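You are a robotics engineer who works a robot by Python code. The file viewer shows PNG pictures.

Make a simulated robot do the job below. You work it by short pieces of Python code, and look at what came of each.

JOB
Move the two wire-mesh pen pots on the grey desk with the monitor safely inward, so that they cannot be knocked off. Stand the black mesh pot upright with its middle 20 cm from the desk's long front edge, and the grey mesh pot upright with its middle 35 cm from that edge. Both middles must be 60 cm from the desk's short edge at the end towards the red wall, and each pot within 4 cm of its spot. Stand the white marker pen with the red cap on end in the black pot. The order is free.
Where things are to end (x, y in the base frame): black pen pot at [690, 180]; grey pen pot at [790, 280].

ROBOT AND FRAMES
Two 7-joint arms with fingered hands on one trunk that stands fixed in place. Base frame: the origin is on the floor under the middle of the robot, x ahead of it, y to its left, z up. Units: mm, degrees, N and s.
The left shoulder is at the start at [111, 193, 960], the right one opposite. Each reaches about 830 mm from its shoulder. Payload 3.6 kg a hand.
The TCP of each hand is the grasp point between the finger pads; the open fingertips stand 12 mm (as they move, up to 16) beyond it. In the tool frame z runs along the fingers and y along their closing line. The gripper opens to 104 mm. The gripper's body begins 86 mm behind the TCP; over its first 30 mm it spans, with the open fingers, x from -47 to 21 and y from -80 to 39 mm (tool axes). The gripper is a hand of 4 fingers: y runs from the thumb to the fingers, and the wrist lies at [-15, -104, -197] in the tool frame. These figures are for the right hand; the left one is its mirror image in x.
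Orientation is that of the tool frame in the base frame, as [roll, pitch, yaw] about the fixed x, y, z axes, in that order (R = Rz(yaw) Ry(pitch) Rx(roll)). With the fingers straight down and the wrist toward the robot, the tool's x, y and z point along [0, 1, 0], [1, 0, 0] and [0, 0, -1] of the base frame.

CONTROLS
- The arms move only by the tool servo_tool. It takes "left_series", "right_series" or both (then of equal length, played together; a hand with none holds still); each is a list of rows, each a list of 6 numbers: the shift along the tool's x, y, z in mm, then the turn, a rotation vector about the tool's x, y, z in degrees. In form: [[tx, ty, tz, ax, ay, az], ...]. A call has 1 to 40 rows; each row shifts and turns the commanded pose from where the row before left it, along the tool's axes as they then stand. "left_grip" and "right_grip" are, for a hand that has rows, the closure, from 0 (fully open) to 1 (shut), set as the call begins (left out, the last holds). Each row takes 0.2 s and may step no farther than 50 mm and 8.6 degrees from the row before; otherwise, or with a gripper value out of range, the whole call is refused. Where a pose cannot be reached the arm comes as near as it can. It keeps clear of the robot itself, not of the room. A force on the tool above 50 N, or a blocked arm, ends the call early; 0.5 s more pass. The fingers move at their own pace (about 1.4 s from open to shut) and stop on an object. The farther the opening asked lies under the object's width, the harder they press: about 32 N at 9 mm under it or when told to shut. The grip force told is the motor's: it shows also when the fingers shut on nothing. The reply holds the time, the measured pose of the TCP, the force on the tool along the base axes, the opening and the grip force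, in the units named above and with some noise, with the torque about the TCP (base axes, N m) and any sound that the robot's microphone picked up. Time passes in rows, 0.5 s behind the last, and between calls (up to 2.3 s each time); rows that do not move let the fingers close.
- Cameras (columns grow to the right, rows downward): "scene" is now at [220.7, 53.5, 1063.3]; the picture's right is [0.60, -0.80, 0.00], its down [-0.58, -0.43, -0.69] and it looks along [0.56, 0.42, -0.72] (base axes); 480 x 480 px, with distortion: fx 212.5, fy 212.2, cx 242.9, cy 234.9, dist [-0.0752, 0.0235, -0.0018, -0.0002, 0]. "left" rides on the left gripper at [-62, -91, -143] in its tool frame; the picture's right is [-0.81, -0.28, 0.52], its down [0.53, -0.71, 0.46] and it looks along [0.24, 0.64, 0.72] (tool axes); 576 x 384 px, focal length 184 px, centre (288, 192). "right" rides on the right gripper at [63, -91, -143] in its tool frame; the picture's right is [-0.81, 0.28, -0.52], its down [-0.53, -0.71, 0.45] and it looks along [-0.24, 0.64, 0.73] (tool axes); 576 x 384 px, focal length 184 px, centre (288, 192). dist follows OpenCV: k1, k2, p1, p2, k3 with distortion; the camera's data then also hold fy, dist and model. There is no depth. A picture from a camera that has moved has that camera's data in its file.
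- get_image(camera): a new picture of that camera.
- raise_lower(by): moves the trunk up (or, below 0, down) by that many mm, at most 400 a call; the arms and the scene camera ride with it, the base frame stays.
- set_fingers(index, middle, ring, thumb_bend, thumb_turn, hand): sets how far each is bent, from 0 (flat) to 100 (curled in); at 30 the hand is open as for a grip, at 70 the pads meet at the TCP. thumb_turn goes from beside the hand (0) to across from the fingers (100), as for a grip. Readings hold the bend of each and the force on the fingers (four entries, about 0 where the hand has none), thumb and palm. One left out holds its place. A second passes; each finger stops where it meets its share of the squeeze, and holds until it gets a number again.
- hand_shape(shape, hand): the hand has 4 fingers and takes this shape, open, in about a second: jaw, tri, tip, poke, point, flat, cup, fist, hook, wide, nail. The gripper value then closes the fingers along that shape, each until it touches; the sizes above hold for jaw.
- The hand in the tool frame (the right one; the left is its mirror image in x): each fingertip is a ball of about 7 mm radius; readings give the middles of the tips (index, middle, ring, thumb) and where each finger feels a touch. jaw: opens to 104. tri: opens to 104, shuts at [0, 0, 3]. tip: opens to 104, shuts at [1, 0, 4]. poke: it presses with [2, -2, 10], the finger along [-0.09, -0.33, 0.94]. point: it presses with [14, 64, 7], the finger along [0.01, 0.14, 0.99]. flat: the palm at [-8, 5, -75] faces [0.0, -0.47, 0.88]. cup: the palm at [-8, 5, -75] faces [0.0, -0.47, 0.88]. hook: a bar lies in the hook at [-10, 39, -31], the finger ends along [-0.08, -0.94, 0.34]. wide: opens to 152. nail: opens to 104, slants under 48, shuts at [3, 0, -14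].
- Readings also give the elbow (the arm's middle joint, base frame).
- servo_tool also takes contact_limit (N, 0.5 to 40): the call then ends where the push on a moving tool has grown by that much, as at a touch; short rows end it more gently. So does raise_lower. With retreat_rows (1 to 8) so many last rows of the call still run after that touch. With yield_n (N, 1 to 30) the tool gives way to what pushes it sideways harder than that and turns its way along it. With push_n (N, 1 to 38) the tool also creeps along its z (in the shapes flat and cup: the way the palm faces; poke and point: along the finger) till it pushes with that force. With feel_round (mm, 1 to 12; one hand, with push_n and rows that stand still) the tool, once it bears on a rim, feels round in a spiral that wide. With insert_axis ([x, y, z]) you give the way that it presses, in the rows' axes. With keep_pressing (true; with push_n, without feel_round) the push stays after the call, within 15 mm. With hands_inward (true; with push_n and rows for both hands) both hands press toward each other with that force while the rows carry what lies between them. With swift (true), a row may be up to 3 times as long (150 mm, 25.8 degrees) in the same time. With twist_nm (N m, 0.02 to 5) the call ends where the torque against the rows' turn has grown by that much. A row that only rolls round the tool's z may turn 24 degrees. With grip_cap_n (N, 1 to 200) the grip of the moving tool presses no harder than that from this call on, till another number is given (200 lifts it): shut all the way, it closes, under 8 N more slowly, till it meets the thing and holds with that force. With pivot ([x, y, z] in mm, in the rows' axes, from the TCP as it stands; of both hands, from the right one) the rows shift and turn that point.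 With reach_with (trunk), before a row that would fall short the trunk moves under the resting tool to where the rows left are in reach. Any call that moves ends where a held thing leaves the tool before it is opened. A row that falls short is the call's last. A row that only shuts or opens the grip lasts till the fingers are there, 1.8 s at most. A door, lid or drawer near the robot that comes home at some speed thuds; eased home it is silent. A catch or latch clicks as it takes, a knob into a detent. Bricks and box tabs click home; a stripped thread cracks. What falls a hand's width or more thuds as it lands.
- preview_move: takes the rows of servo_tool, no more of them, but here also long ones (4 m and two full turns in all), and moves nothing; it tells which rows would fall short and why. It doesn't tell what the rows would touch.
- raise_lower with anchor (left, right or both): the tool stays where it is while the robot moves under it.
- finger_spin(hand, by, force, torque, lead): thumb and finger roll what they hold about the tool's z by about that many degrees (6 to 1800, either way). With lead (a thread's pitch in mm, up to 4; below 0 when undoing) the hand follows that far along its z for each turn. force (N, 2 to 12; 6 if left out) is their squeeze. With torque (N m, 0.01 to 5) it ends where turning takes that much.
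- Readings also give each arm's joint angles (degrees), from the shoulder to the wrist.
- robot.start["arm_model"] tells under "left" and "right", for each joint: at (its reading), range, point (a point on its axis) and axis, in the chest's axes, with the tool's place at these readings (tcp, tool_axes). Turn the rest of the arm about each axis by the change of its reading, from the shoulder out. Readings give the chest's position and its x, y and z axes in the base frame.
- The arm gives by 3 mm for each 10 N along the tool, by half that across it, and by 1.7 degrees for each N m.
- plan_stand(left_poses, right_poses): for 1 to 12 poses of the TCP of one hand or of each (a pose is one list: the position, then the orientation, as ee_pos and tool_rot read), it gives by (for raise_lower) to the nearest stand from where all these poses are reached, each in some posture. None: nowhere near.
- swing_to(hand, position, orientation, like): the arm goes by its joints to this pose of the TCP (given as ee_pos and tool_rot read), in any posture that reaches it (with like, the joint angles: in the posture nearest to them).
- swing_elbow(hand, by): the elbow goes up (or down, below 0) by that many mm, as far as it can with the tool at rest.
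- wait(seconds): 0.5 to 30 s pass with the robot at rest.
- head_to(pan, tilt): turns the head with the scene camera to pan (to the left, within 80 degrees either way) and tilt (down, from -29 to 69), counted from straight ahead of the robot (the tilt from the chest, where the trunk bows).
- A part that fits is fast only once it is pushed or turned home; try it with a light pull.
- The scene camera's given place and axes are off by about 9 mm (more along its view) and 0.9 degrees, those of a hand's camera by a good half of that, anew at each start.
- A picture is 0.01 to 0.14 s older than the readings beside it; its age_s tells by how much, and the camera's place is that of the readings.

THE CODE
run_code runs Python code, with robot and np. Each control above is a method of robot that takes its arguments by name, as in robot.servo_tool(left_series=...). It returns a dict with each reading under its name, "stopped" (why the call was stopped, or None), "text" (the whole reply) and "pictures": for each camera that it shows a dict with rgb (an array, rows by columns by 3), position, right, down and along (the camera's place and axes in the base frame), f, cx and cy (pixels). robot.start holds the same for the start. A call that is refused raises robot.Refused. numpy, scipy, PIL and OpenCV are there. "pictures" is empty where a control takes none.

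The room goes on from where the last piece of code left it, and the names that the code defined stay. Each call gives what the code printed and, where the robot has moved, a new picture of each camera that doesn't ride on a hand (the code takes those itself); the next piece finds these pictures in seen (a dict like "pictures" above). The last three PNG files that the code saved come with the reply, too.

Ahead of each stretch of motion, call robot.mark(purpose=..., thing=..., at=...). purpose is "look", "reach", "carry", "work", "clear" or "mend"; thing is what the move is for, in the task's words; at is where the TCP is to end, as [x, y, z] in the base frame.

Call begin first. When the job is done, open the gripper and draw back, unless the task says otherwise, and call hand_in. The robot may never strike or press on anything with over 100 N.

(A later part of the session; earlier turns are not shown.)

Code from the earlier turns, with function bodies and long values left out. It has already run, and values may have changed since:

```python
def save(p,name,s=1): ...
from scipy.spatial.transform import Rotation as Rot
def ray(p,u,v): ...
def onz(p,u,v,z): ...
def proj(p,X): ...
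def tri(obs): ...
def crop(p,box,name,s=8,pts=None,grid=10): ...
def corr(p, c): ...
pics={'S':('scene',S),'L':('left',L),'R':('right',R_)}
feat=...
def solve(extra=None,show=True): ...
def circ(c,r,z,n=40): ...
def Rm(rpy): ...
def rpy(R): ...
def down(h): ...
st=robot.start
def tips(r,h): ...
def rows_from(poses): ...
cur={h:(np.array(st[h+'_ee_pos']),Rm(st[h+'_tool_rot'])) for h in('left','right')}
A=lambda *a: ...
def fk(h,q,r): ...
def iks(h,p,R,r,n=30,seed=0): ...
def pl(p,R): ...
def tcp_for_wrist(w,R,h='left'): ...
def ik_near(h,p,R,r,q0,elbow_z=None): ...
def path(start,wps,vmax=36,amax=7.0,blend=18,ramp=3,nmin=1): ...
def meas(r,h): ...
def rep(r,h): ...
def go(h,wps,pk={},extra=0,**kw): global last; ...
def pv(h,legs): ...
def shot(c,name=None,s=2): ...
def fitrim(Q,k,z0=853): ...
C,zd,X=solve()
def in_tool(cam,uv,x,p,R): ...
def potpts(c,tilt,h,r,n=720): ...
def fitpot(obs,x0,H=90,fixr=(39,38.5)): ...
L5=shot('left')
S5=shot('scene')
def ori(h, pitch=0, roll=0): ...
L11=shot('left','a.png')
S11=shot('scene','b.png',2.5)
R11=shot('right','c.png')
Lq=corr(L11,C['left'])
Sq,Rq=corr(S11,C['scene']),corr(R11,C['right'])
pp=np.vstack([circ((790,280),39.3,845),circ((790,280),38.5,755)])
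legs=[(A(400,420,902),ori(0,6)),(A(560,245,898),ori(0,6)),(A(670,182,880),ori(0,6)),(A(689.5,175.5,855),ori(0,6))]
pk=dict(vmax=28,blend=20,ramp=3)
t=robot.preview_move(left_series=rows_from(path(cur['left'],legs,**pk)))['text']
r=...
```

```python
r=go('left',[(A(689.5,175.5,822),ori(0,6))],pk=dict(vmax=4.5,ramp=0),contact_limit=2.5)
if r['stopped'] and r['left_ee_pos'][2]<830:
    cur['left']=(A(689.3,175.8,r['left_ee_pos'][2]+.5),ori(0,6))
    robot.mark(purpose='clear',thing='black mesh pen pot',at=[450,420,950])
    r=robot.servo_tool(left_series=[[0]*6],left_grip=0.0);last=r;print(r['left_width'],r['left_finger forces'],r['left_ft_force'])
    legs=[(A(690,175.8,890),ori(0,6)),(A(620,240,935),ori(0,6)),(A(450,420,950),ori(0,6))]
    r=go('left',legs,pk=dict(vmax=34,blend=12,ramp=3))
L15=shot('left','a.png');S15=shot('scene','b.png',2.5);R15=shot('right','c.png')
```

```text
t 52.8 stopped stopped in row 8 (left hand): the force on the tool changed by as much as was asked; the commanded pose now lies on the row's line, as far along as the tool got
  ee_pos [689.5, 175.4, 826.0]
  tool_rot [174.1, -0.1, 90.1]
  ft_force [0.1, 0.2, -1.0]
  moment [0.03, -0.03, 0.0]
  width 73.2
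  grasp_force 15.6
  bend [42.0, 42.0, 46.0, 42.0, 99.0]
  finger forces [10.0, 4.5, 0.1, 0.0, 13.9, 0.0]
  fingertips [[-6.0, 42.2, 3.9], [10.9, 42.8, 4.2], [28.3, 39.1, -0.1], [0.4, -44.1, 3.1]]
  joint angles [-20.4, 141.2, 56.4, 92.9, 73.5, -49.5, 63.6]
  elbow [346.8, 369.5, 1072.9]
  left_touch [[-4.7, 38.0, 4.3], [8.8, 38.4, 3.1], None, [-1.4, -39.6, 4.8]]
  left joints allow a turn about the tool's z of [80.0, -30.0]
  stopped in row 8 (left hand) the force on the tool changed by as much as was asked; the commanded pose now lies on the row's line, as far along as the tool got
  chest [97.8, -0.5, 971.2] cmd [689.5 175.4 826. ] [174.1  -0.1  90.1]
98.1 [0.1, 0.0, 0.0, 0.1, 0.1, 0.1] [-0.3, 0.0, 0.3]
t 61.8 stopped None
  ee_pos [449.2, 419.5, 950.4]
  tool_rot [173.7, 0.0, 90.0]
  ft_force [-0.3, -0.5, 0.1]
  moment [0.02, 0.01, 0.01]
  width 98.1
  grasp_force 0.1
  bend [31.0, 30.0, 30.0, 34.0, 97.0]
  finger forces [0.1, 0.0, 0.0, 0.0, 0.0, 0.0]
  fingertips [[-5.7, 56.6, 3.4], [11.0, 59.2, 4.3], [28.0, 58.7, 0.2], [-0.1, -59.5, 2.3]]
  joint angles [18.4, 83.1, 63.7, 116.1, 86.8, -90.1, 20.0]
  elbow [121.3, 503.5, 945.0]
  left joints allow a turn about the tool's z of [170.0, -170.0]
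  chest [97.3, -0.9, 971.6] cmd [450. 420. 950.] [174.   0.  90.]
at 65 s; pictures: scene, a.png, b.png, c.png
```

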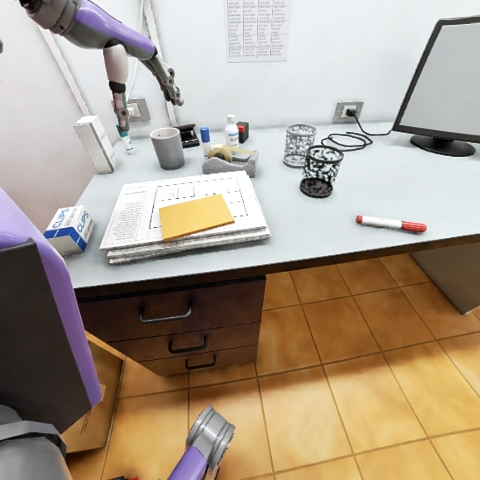

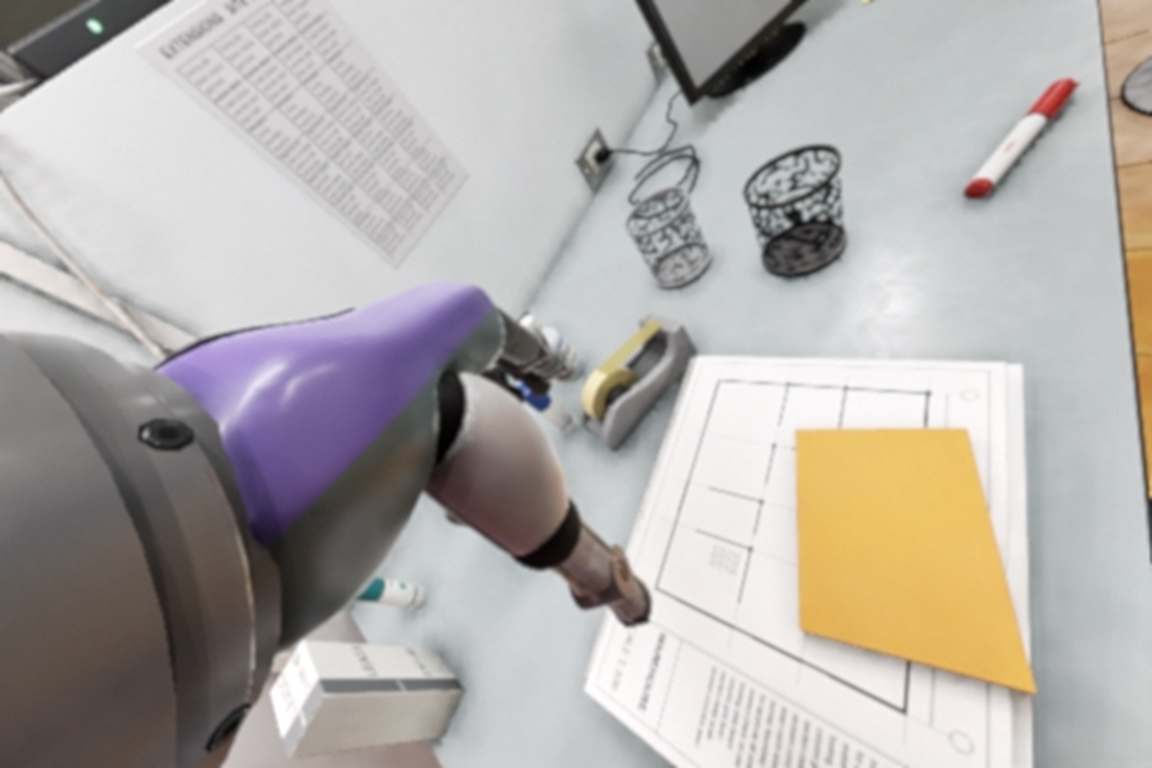

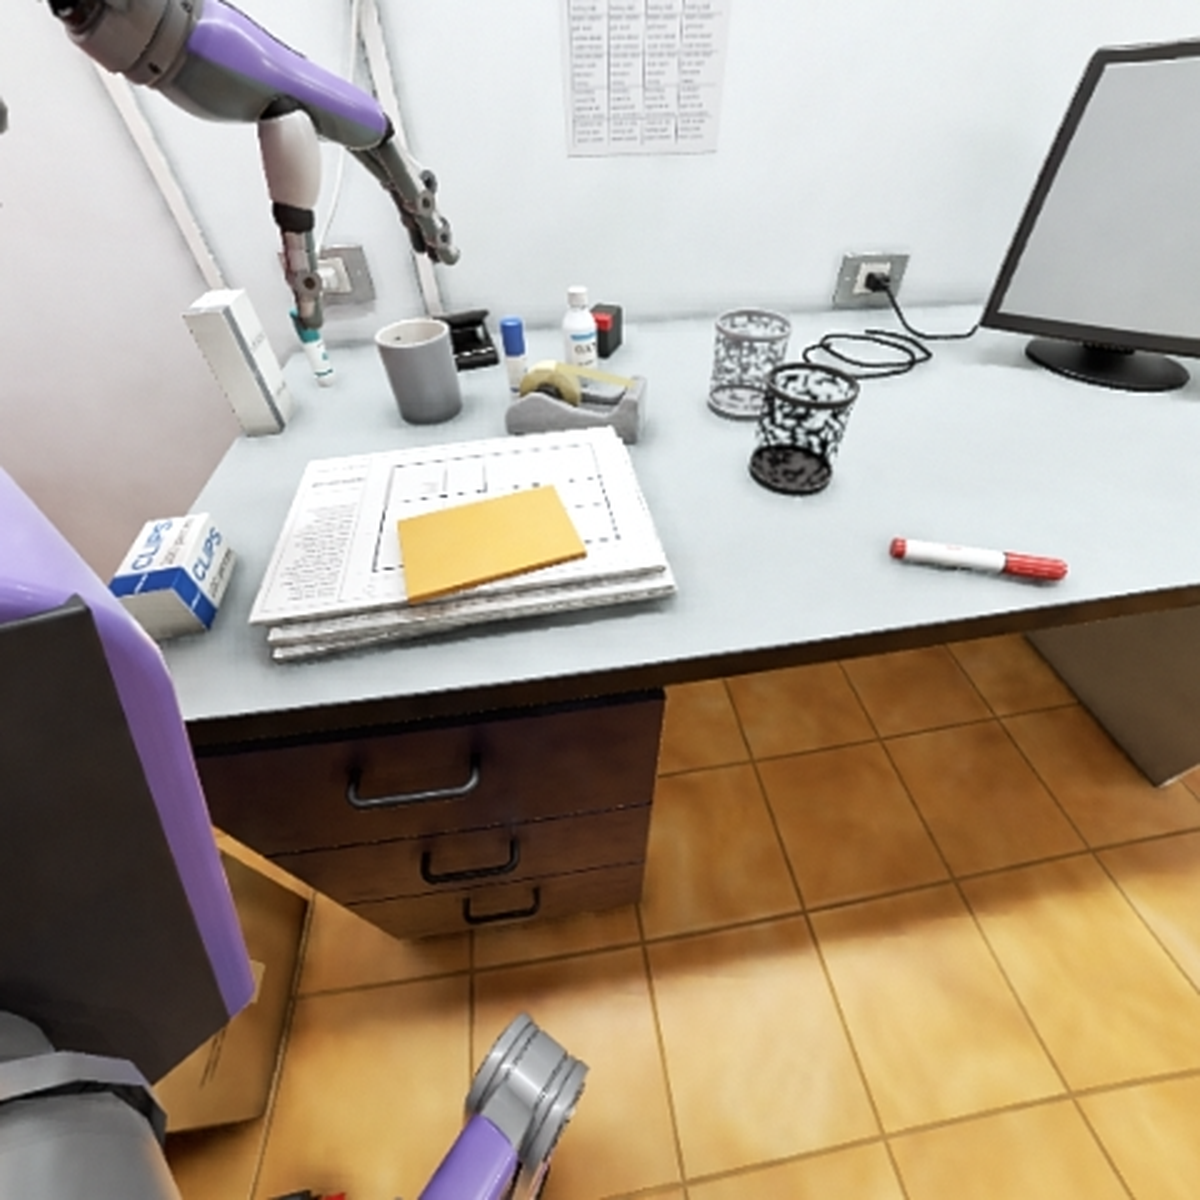

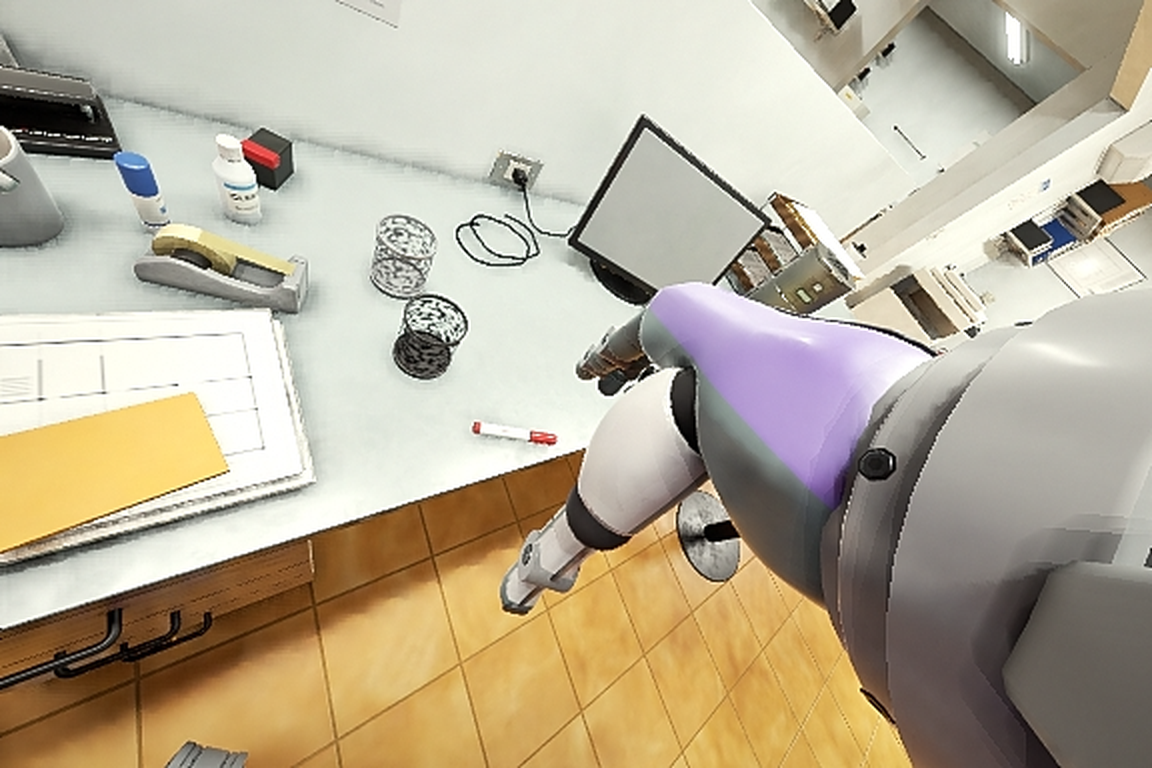

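```python
crop(L15,(470,28,550,108),'a.png',11)
Lq,Sq,Rq=corr(L15,C['left']),corr(S15,C['scene']),corr(R15,C['right'])
pp=np.vstack([circ((688,178),39.3,845),circ((688,178),38.5,755),circ((790,282),39.3,845),circ((790,282),38.5,755)])
crop(Lq,(300,55,440,155),'b.png',8,pts=proj(Lq,pp));crop(Sq,(275,115,355,205),'c.png',10,pts=proj(Sq,pp))
def side(phi,tilt):
    # fingers along heading phi, dipped by tilt; tool x (index side) points down
    c,s=np.cos(np.radians(tilt)),np.sin(np.radians(tilt))
    z=A(c,0,-s);y=A(0,1,0);return Rot.from_euler('z',phi,degrees=True).as_matrix()@np.stack([np.cross(y,z),y,z],1)
for phi in(-40,-20,0,20):
    legs=[(A(640,-40,880),down(21)),(A(667,-44,810),down(23)),(A(667,-44,765),down(23)),(A(667,-44,850),down(23)),(A(690,100,985),side(phi,15)),(A(690,178,985),side(phi,15)),(A(715,178,868),side(phi,15))]
    print(phi,robot.preview_move(right_series=rows_from(path(cur['right'],legs,vmax=50,amax=8.5,blend=5)))['text'][:260])
    q=st['right_joint angles'];ps=path(cur['right'],legs,vmax=50,amax=8.5,blend=5)
    for i,(p,R) in enumerate(ps):
        q,c=ik_near('right',p,R,last,q)
        if i%5==0 or i==len(ps)-1: print('   ',i,p,q,round(c,1),fk('right',q,last)[2][3])
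```

```text
-40 right hand would fall short: row 25, 26, 27 (row 25: the arm would meet the robot's body; short by 30.0 mm and 0.0 degrees; another posture of the arm reaches the last pose; with reach_with the robot looks for a place from which the rows are in reach)
right fi
    0 [ 452.6   38.7 1108.7] [ 167.4   10.6  -65.1   88.   -90.6  115.  -102.7] 0.0 [ 352.9 -224.6 1157.4]
    5 [561.9  -7.2 975.3] [ 147.3   24.7  -71.7   98.3 -103.4   95.2 -120.3] 0.0 [ 391.6 -298.7 1055. ]
    10 [667.  -44.  772.7] [ 124.9   29.7  -80.3   87.5 -116.4   66.5 -142.6] 0.0 [ 397.  -323.2  937.9]
    15 [674.3   1.8 892.9] [ 140.8   17.1  -84.2   85.1 -122.3   78.8 -148.6] 0.0 [ 413.4 -257.6 1018.6]
    20 [686.2  76.2 962.7] [ 150.9   -0.5  -97.1   79.8 -138.6   81.  -160.7] 0.0 [ 405.2 -161.7 1066.2]
    25 [706.4 178.  908.3] [ 142.9  -23.  -106.9   53.1 -147.6   72.9 -164.1] 0.0 [ 384.   -46.1 1011.6]
    27 [715. 178. 868.] [ 132.4  -23.  -100.4   49.7 -160.6   72.9 -166.9] 0.0 [388.6 -45.2 964.8]
-20 every row is in reach
right fingertips at the last pose, as now bent (base frame): [[738.0, 232.0, 862.0], [743.0, 231.0, 879.0], [744.0, 231.0, 896.0], [698.0, 122.0, 868.0]]
    0 [ 452.6   38.7 1108.7] [ 167.4   10.6  -65.1   88.   -90.6  115.  -102.7] 0.0 [ 352.9 -224.6 1157.4]
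    5 [566.1  -8.9 970.2] [ 146.7   25.1  -71.9   98.2 -103.8   94.3 -121.2] 0.0 [ 392.  -300.7 1051.4]
    10 [667.  -44.  773.7] [ 125.    29.7  -80.3   87.5 -116.3   66.6 -142.6] 0.0 [ 397.1 -323.2  938.4]
    15 [674.8   4.9 895.8] [ 139.5   20.5  -83.2   89.7 -124.    73.5 -152.4] 0.0 [ 410.2 -275.9 1011.5]
    20 [686.1  75.3 961.9] [ 147.4   11.4  -93.    92.5 -142.9   67.6 -166.8] 0.0 [ 410.5 -226.6 1050. ]
    25 [706.1 178.  909.8] [ 142.3   -6.3 -102.5   75.6 -156.5   60.  -166.1] 0.0 [ 413.9 -130.9 1017.7]
    27 [715. 178. 868.] [ 137.8   -7.3 -105.2   73.  -161.5   58.4 -162.8] 0.0 [ 416.7 -126.   992.2]
0 right hand would fall short: row 29 (row 29: joint 5, 7 at its end (1 is at the shoulder); short by 9.0 mm and 0.0 degrees; another posture of the arm reaches the last pose; with reach_with the robot looks for a place from which the rows are in reach)
right fi
    0 [ 452.6   38.7 1108.7] [ 167.4   10.6  -65.1   88.   -90.6  115.  -102.7] 0.0 [ 352.9 -224.6 1157.4]
    5 [562.8  -7.6 974.2] [ 147.2   24.8  -71.7   98.3 -103.5   95.  -120.5] 0.0 [ 391.7 -299.1 1054.2]
    10 [667.  -44.  770.2] [ 124.7   29.7  -80.4   87.6 -116.7   66.3 -142.5] 0.0 [ 396.9 -323.3  936.6]
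    15 [673.2  -5.4 886.2] [ 136.3   25.3  -80.4   91.7 -121.    68.8 -154.2] 0.0 [ 404.7 -300.7  995.4]
    20 [682.9  55.6 943.4] [ 141.2   22.   -86.6   97.6 -137.    55.9 -172. ] 0.0 [ 406.7 -283.6 1018.5]
    25 [690.  166.1 985. ] [ 155.     7.5 -105.    87.  -146.6   35.6 -171.8] 0.0 [ 399.6 -206.4 1083.8]
    29 [715. 178. 868.] [ 135.6    4.9 -101.3   80.4 -164.    35.8 -172. ] 6.7 [ 425.  -191.7  983.2]
20 every row is in reach
right fingertips at the last pose, as now bent (base frame): [[698.0, 233.0, 863.0], [703.0, 235.0, 879.0], [703.0, 236.0, 896.0], [738.0, 123.0, 869.0]]
    0 [ 452.6   38.7 1108.7] [ 167.4   10.6  -65.1   88.   -90.6  115.  -102.7] 0.0 [ 352.9 -224.6 1157.4]
    5 [564.9  -8.5 971.6] [ 146.9   25.   -71.9   98.2 -103.7   94.6 -121. ] 0.0 [ 391.9 -300.2 1052.4]
    10 [667.  -44.  770.3] [ 124.7   29.7  -80.4   87.6 -116.6   66.3 -142.5] 0.0 [ 396.9 -323.3  936.7]
    15 [672.9  -7.  884.7] [ 134.2   28.2  -78.6   93.4 -119.5   64.  -157.9] 0.0 [ 399.8 -315.9  985.2]
    20 [681.7  48.1 936.4] [ 149.7   28.4  -99.7   98.  -126.9   33.4 -172. ] 0.0 [ 385.7 -316.6 1050.7]
    25 [690.  114.3 985. ] [ 159.6   20.5 -115.4   88.6 -150.2    0.9 -172. ] 0.0 [ 381.1 -278.  1096.3]
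    30 [715. 178. 868.] [ 139.2    9.9 -107.8   75.4 -164.     4.5 -172. ] 15.8 [ 422.2 -219.7  999.4]
at 74 s; pictures: scene, a.png, b.png, c.png
```

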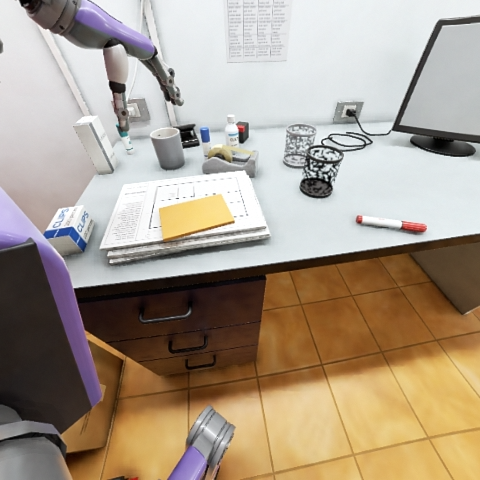

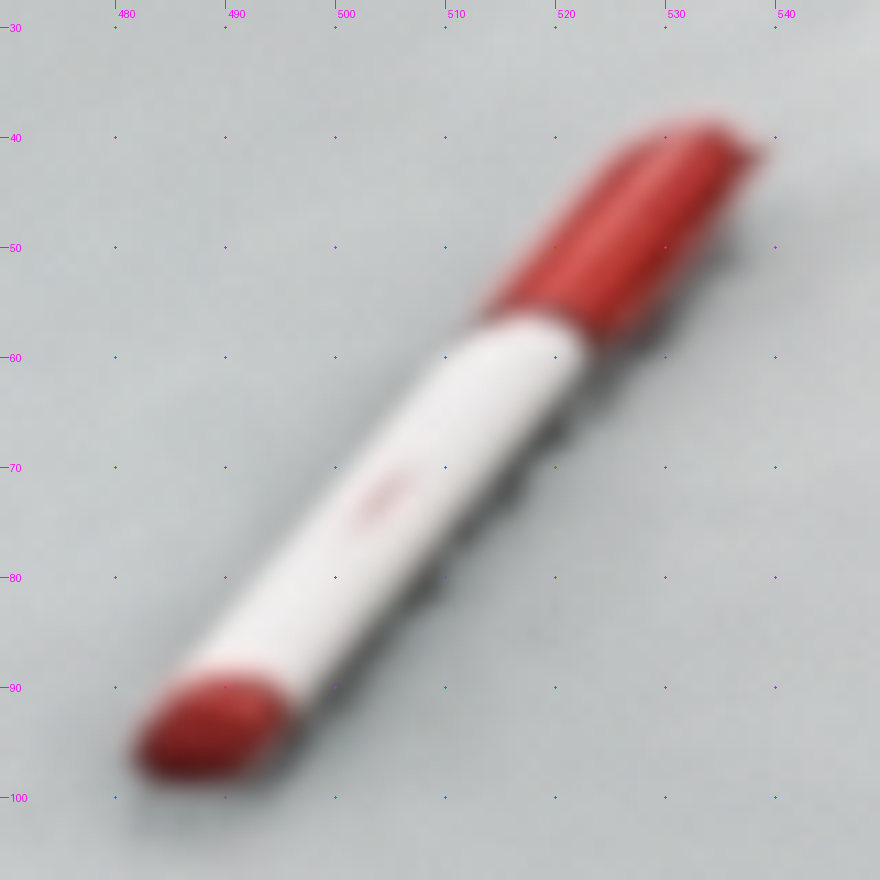

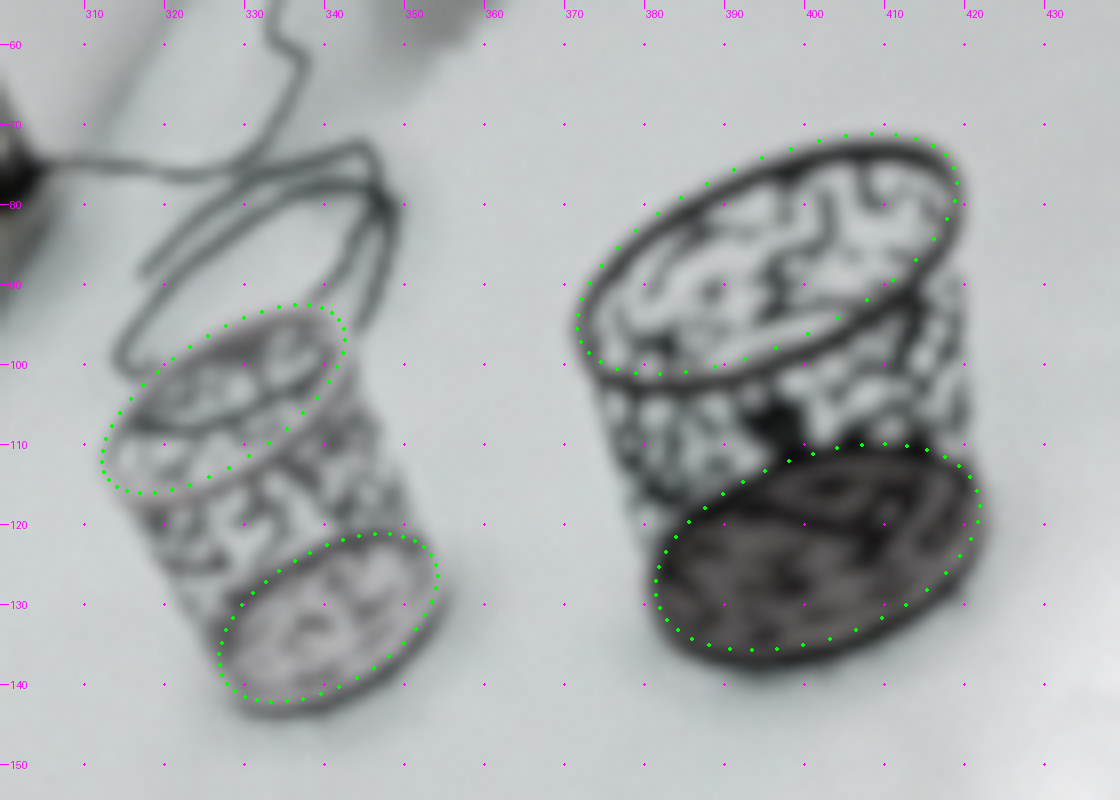

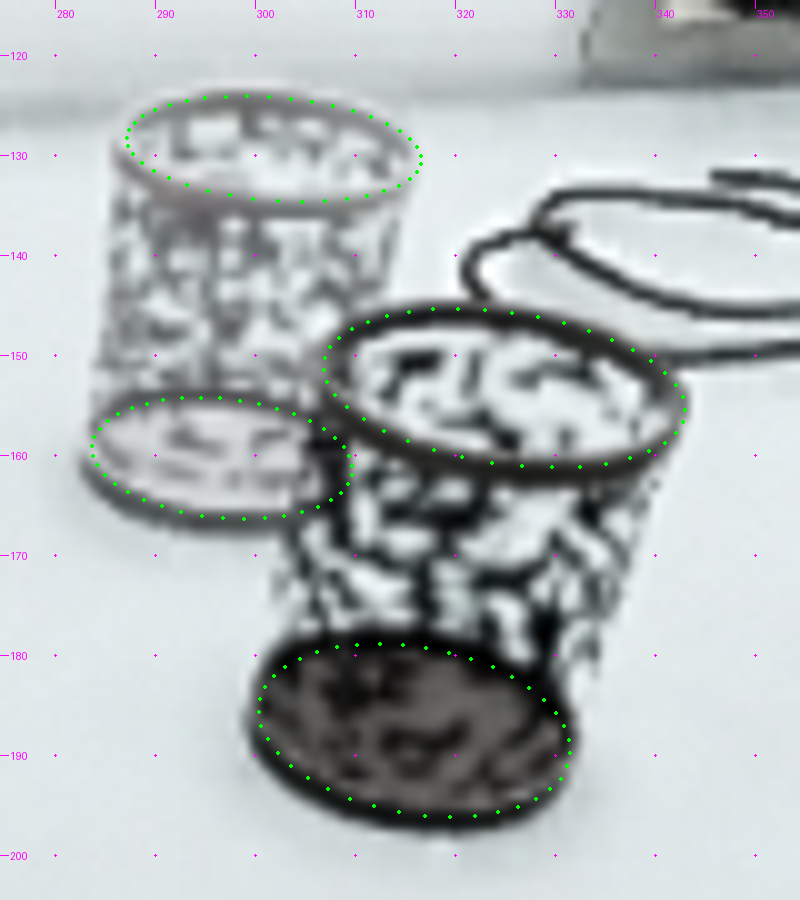

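```python
robot.mark(purpose='reach',thing='white marker pen with the red cap',at=[667,-44,805])
r=robot.hand_shape(shape='tri',hand='right');last=r;print(r['right_fingertips'],r['right_ee_pos'],r['right_tool_rot'])
r=go('right',[(A(640,-36,890),down(21)),(A(667,-44,835),down(23)),(A(667,-44,805),down(23))],pk=dict(vmax=38,blend=14),right_grip=0.5)
R16=shot('right','a.png');S16=shot('scene');L16=shot('left')
crop(S16,(330,120,480,260),'b.png',7);crop(L16,(440,0,576,110),'c.png',7)
```

```text
[[9.5, 57.5, 3.1], [-9.2, 58.1, 4.0], [-24.7, -7.2, -49.5], [0.4, -59.3, 2.3]] [454.7, 39.5, 1109.3] [179.8, 0.0, 90.0]
t 78.4 stopped None
  ee_pos [667.9, -43.8, 807.3]
  tool_rot [-180.0, 0.0, 112.8]
  ft_force [-0.2, 0.1, -0.7]
  moment [0.0, 0.0, 0.03]
  width 51.6
  grasp_force 0.1
  bend [50.0, 50.0, 95.0, 50.0, 100.0]
  finger forces [0.0, 0.0, 0.0, 0.0, 0.1, 0.0]
  fingertips [[8.8, 33.8, 3.9], [-8.8, 33.2, 3.5], [-25.8, -6.5, -55.2], [0.3, -33.7, 2.7]]
  joint angles [127.0, 29.0, -77.3, 86.4, -114.3, 70.3, -144.4]
  elbow [396.9, -320.0, 950.9]
  right joints allow a turn about the tool's z of [110.0, -20.0]
  chest [97.3, -0.9, 971.6] cmd [667. -44. 805.] [180.   0. 113.]
at 81 s; pictures: scene, a.png, b.png, c.png
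```

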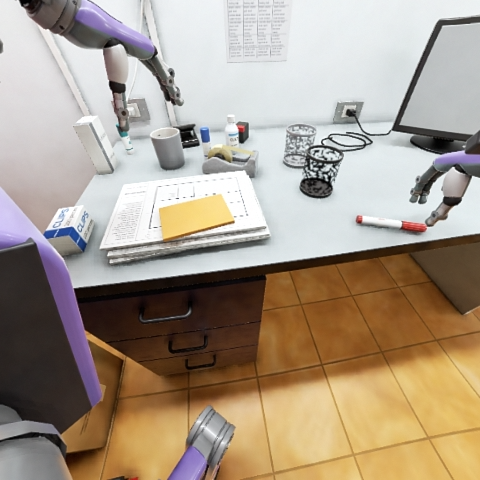

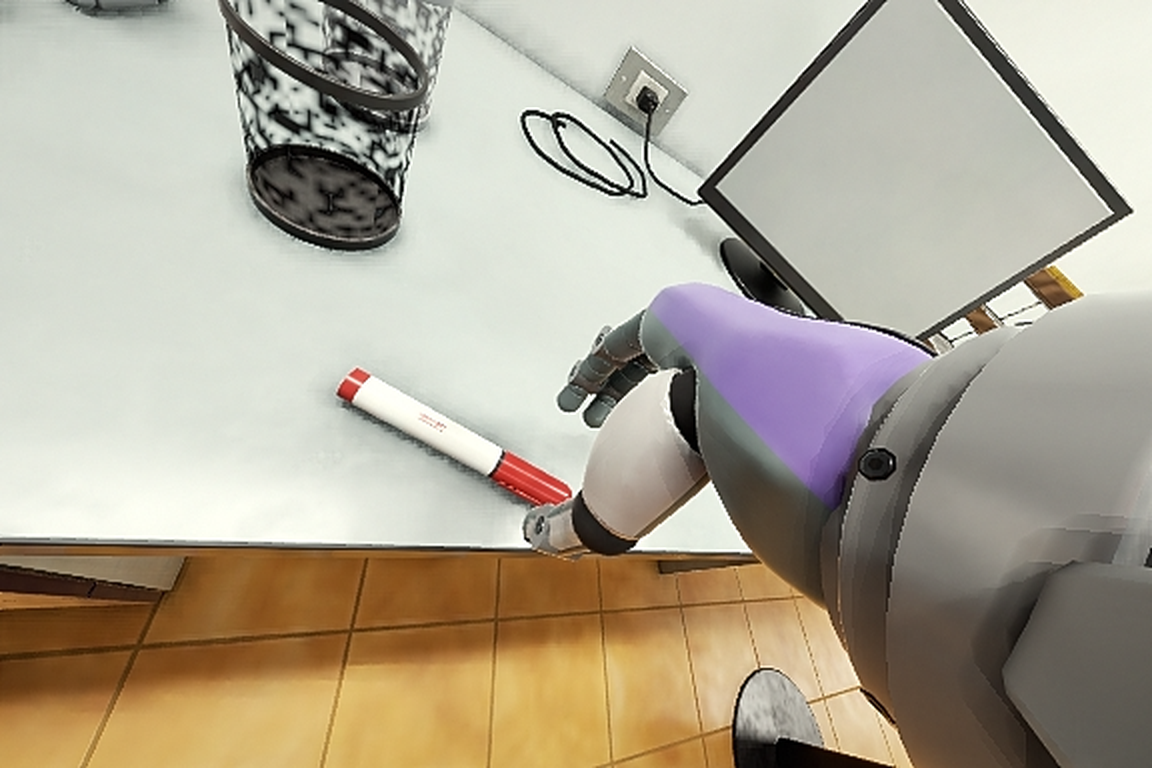

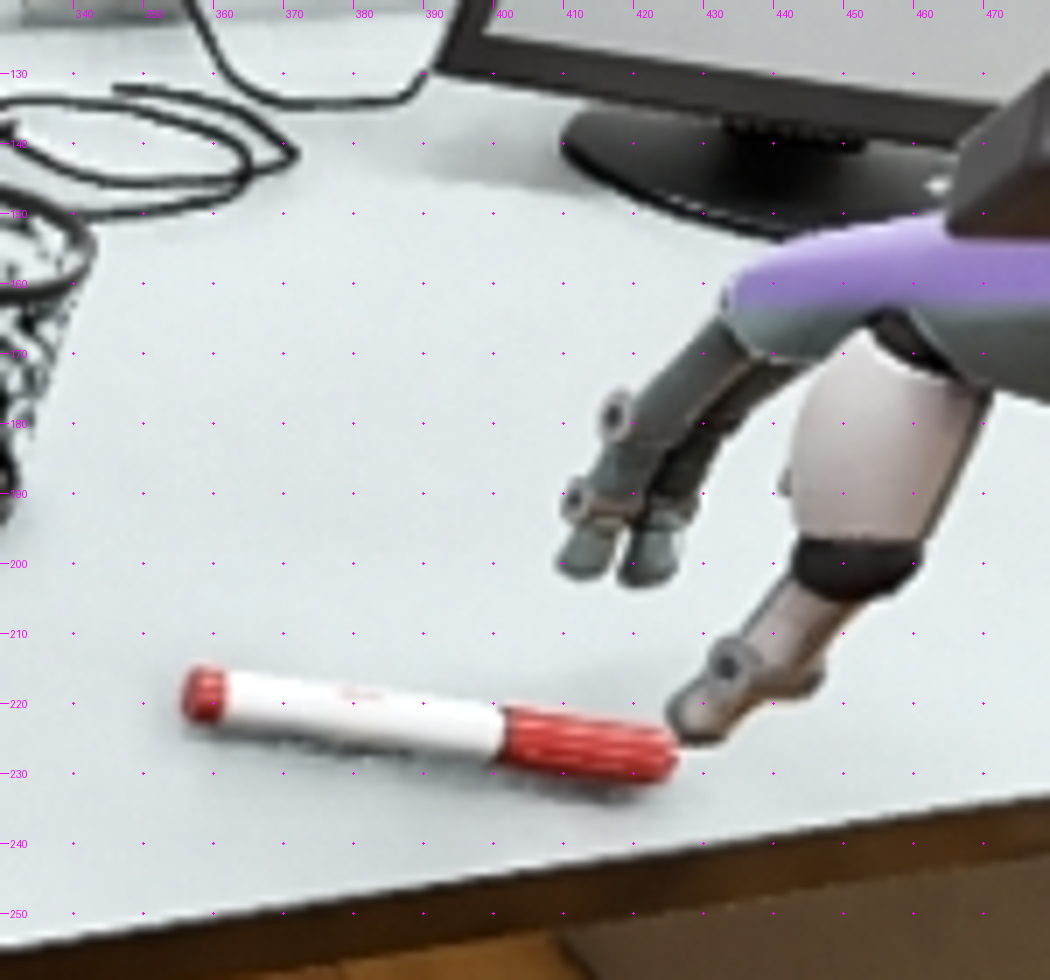

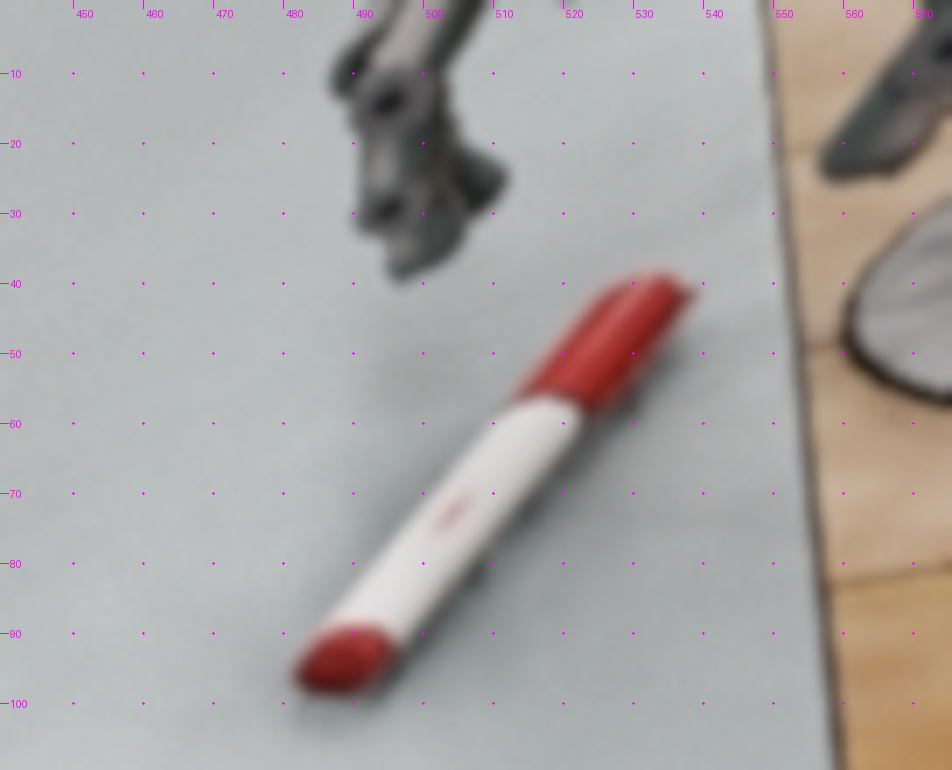

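```python
crop(R16,(155,170,315,290),'a.png',8)
crop(R16,(250,10,400,130),'b.png',8)
crop(L15,(280,20,420,120),'c.png',8)
```

```text
at 81 s; pictures: a.png, b.png, c.png
```

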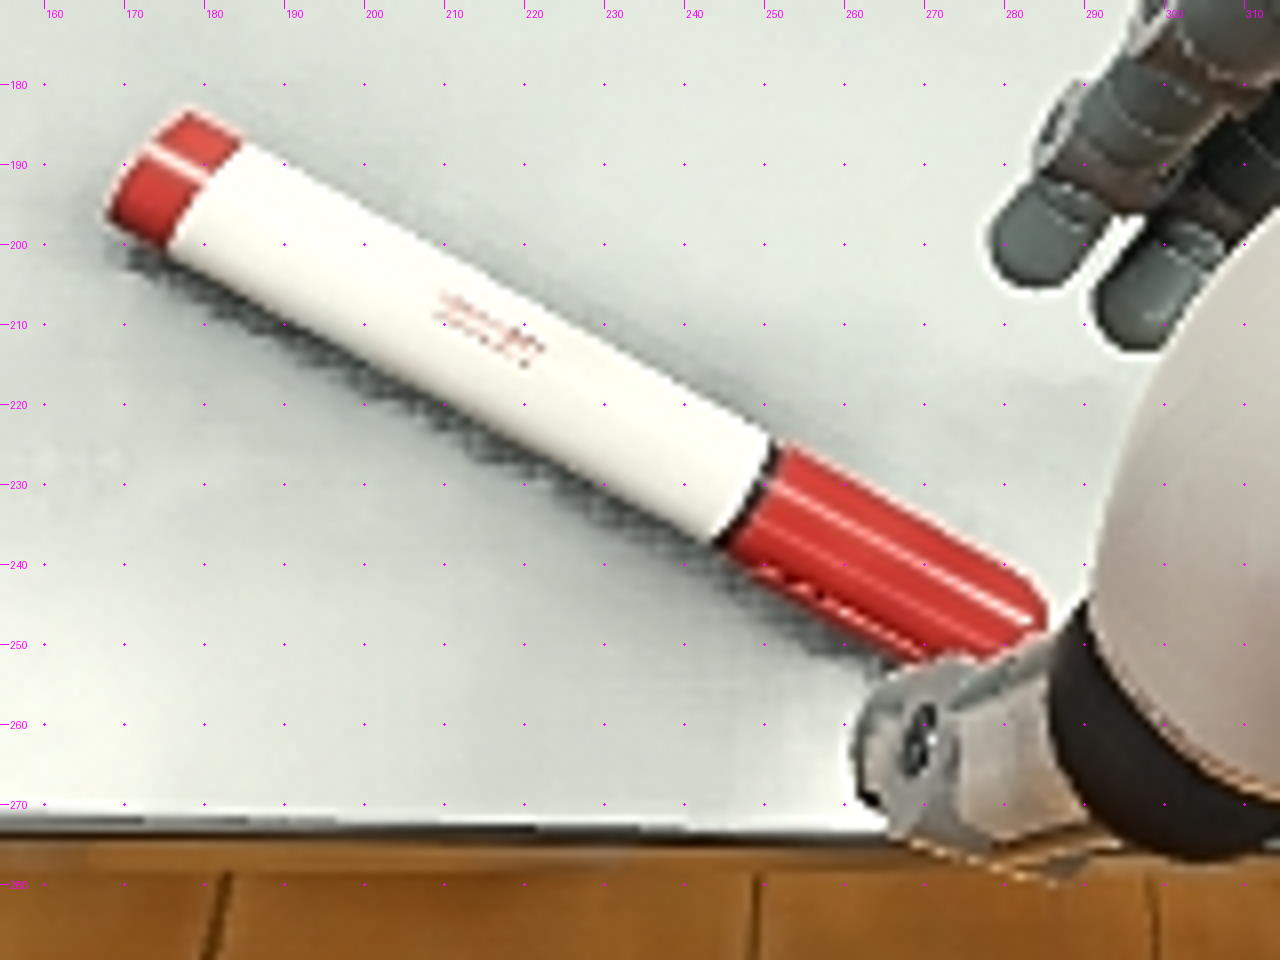

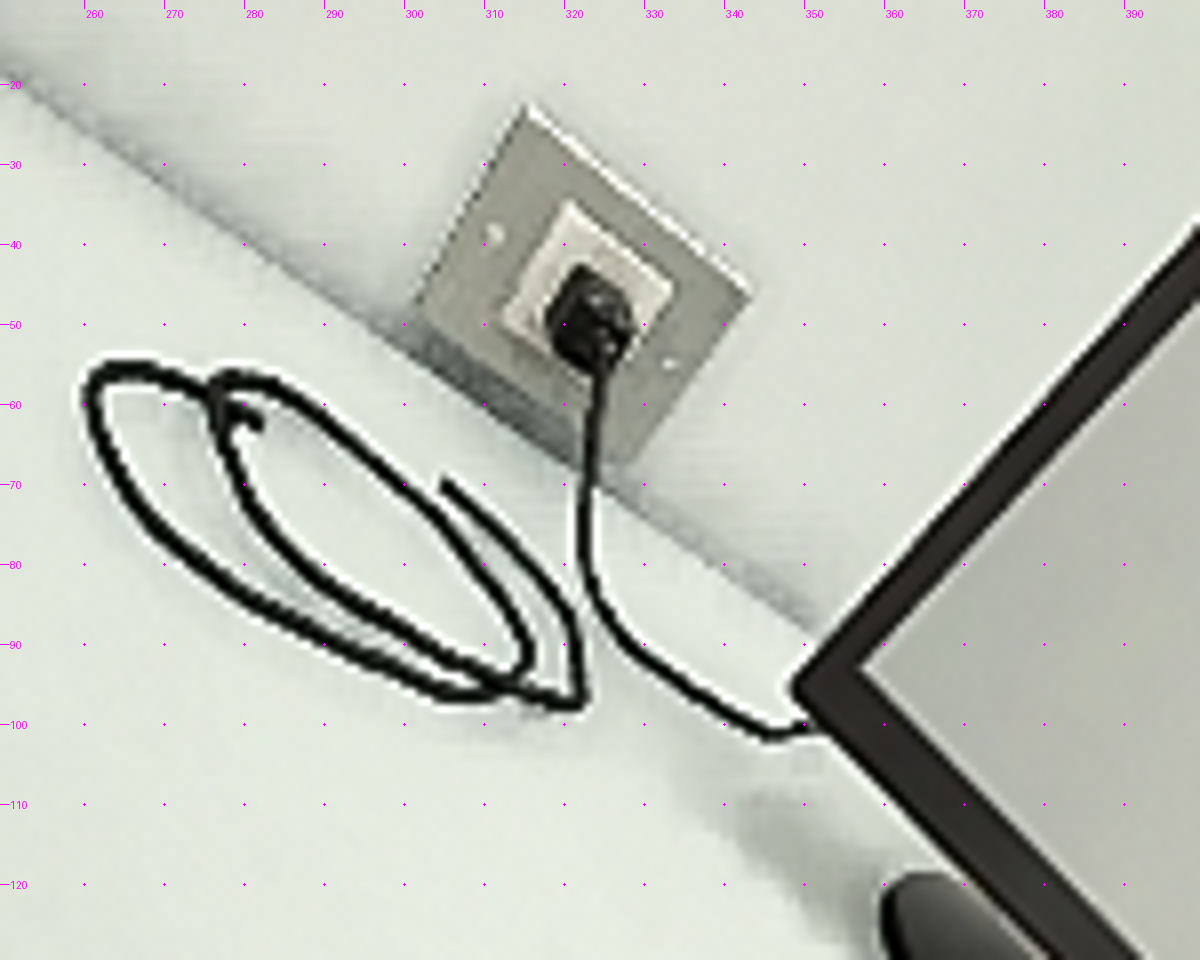

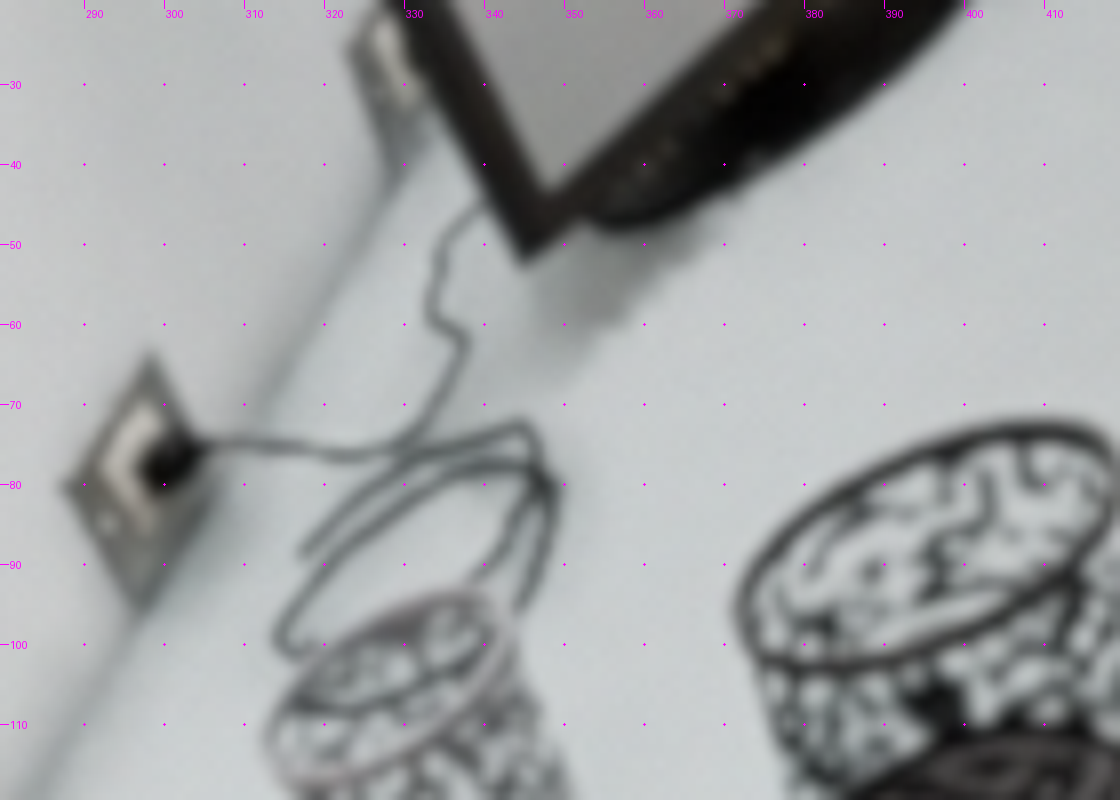

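```python
pics['R16']=('right',R16);pics['L15']=('left',L15)
for n,uv in dict(plug=(176,191.8),capstart=(247.3,231),capend=(283,250.5),scr1=(357,93),cab1=(304.7,69.5),cab2=(322.3,97.5),cab3=(276.7,59),sock1=(343.7,46),sock2=(315.3,22)).items(): feat[n]['R16']=uv
for n,uv in dict(plug=(489,93.3),capstart=(517.5,58.3),capend=(532,41),scr1=(347.7,43.8),cab1=(317,89.3),cab2=(344.7,72.5),sock1=(298.3,63.3),sock2=(286.7,80.3),pad1=(398,215.3),pad2=(483.5,214.3),pad3=(401,315),pad4=(518,346),plan1=(359,190),plan2=(464.5,196.3),plan3=(453,355),plan4=(329,295)).items(): feat[n]['L15']=uv
C,zd,X=solve()
Q={k:corr(p,C[c]) for k,(c,p) in pics.items()}
zm=zd+9
ax=X['plug']-X['capend'];print('axis heading',np.degrees(np.arctan2(ax[1],ax[0]))-90)
for n,uv in dict(end1=(178.3,183),end2=(167.7,196.5),r1=(251,224.5),r2=(243.3,237.7),tip=(285.5,247)).items(): print(n,onz(Q['R16'],*uv,zm))
print(proj(Q['R16'],tips(last,'right')))
print(proj(corr(S16,C['scene']),tips(last,'right')))
```

```text
cost 34.75633115530364 zd 746.7169828466571 sd 2.7165142652361367
scene [0.51, 9.19, 7.16, -0.3, -0.54, 1.0]
left [-1.5, -0.4, 9.71, -0.47, 0.29, 0.35]
right [2.37, 0.75, 0.96, -0.2, -0.41, 0.07]
plug [623.5  55.6 755. ] [0.5, 0.3, 0.1, 0.1, 0.1]
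capstart [655.5 -22.4 757.2] [0.7, 1.9, 0.4, 0.8, 0.5]
capend [675.6 -66.4 755.2] [0.3, 1.0, 0.4, 0.2, 0.4]
pad1 [486.6 314.4 790.2] [0.6, 0.3, 0.6, 0.2, 0.5]
pad2 [437.9 240.4 790.7] [0.3, 0.3, 0.0, 0.6, 0.2]
pad3 [379.2 384.7 790.1] [0.6, 0.3, 0.2, 0.9]
pad4 [331.1 310.  790.1] [0.5, 0.3, 0.2]
brim [333.7 584.3 838.7] [0.1, 0.1]
bbot [333.8 584.2 749.5] [0.4, 0.2]
grim [422.3 640.9 838.1] [0.5, 0.4]
plan1 [566.5 335.8 783.9] [0.2, 0.3, 0.0, 0.4, 0.5]
plan2 [470.  233.7 783.7] [0.1, 0.4, 0.2, 0.4]
plan3 [336.4 360.7 783.8] [0.3, 1.0, 0.5, 1.0]
plan4 [432.3 462.2 783.9] [0.3, 0.7, 0.3, 1.7]
glue [733.4 480.7 857.3] [0.7, 1.5, 0.2, 0.0]
blue [649.5 509.7 840.7] [0.1, 0.2, 0.2]
teal [542.6 768.8 840.2] [0.3, 0.2, 0.1]
scr1 [1106.8   73.3  809.5] [0.4, 0.2, 0.3, 0.5, 0.2, 0.2]
scr2 [1169.4   86.2 1039. ] [0.2, 0.3]
cab1 [1108.4  231.1  748.9] [0.1, 0.2, 0.2, 0.2, 0.2, 0.2]
cab2 [1068.5  127.3  750.7] [0.4, 0.3, 0.1, 0.0, 0.2]
cab3 [1013.8  264.7  749.9] [0.9, 0.3, 0.4, 0.5, 0.5]
sock1 [1245.7  227.7  827.5] [0.3, 0.1, 0.1, 0.2, 0.6, 0.3]
sock2 [1168.6  306.7  829.1] [0.6, 0.2, 0.2, 0.1, 0.3, 0.3]
axis heading 23.138604009773147
end1 [630.5  63.1 755.7]
end2 [614.5  54.6 755.7]
r1 [664.6 -18.4 755.7]
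r2 [647.4 -24.4 755.7]
tip [681.  -66.  755.7]
[[289.8 196.8]
 [302.7 205.5]
 [352.9 226.2]
 [276.9 259.2]]
[[416.  196.1]
 [425.5 197.3]
 [466.  183.7]
 [433.3 218.2]]
at 81 s; pictures: none, as the robot has not moved
```

```python
T16=tips(last,'right')
pics['S16']=('scene',S16);pics['L16']=('left',L16);pics['L5']=('left',L5);pics['S5']=('scene',S5)
T5=np.array([[827.4,273.9,834.],[833.1,292.2,835.4],[821.,307.3,837.6],[736.6,274.3,834.4]])
known=[('R16',T16[0],(284,199.5)),('R16',T16[1],(297,207.5)),('S16',T16[0],(412.7,198.5)),('S16',T16[1],(422,199.3)),('S16',T16[3],(429.5,221)),
       ('L16',T16[0],(499,35)),('L5',T5[0],(286,198)),('L5',T5[1],(272,200.5)),('S5',T5[0],(307.5,131)),('S5',T5[1],(303,129))]
def ex(Q,zd,X):
    return np.concatenate([(proj(Q[k],P-A(0,0,1))[0]-uv)/1.0 for k,P,uv in known])
C2,zd2,X2=solve(ex,show=False)
Q2={k:corr(p,C2[c]) for k,(c,p) in pics.items()}
print(zd2,{c:np.round(v,2).tolist() for c,v in C2.items()},ex(Q2,zd2,X2))
for n in('plug','capstart','capend','brim','bbot'):print(n,X2[n])
for n,uv in dict(end1=(178.3,183),end2=(167.7,196.5),r1=(251,224.5),r2=(243.3,237.7),tip=(285.5,247)).items(): print(n,onz(Q2['R16'],*uv,zd2+9))
```

```text
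752.7496010251956 {'scene': [2.15, 5.56, 2.18, -0.31, -0.5, 0.95], 'left': [-3.6, -3.74, 5.95, -0.43, 0.32, 0.2], 'right': [7.88, -0.83, -2.46, -0.12, -0.46, 0.06]} [ 0.5 -0.7  0.3 -0.3  0.2  0.4  0.2  0.8  0.  -0.  -0.  -0.6  0.3  0.1
 -1.   0.6  0.8 -0.   0.3 -0.5]
plug [624.9  53.6 760.9]
capstart [656.9 -24.5 763.2]
capend [676.9 -68.5 761.4]
brim [334.1 582.  844.5]
bbot [334.3 581.8 755.4]
end1 [632.   61.1 761.7]
end2 [615.9  52.5 761.7]
r1 [666.2 -20.5 761.7]
r2 [649.  -26.4 761.7]
tip [682.6 -68.  761.7]
at 81 s; pictures: none, as the robot has not moved
```

```python
C,zd,X=C2,zd2,X2
robot.mark(purpose='reach',thing='white marker pen with the red cap',at=[668,-50,765])
r=go('right',[(A(667.7,-50.3,785),down(23)),(A(667.7,-50.3,755),down(23))],pk=dict(vmax=4.5,ramp=0,blend=3),contact_limit=2.5)
R17=shot('right');S17=shot('scene');L17=shot('left')
crop(R17,(130,130,350,300),'a.png',6);crop(S17,(340,160,480,260),'b.png',7);crop(L17,(460,0,576,110),'c.png',7)
```

```text
t 84.6 stopped stopped in row 12 (right hand): the force on the tool changed by as much as was asked; the commanded pose now lies on the row's line, as far along as the tool got
  ee_pos [669.9, -48.9, 762.2]
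  tool_rot [179.9, 0.0, 112.8]
  ft_force [-0.6, 0.0, 1.2]
  moment [0.01, -0.07, 0.02]
  width 51.7
  grasp_force 0.1
  bend [50.0, 50.0, 95.0, 50.0, 100.0]
  finger forces [0.6, 0.4, 0.1, 0.0, 0.1, 0.0]
  fingertips [[8.8, 33.8, 3.9], [-8.8, 33.2, 3.5], [-25.8, -6.5, -55.2], [0.3, -33.7, 2.7]]
  joint angles [122.6, 30.1, -79.0, 86.7, -117.8, 65.9, -144.0]
  elbow [394.3, -324.6, 929.0]
  right_touch [[13.0, 34.9, 11.6], None, None, None]
  right joints allow a turn about the tool's z of [110.0, -20.0]
  stopped in row 12 (right hand) the force on the tool changed by as much as was asked; the commanded pose now lies on the row's line, as far along as the tool got
  chest [97.2, -0.9, 971.6] cmd [669.9 -48.9 762.2] [179.9   0.  112.8]
at 86 s; pictures: scene, a.png, b.png, c.png
```

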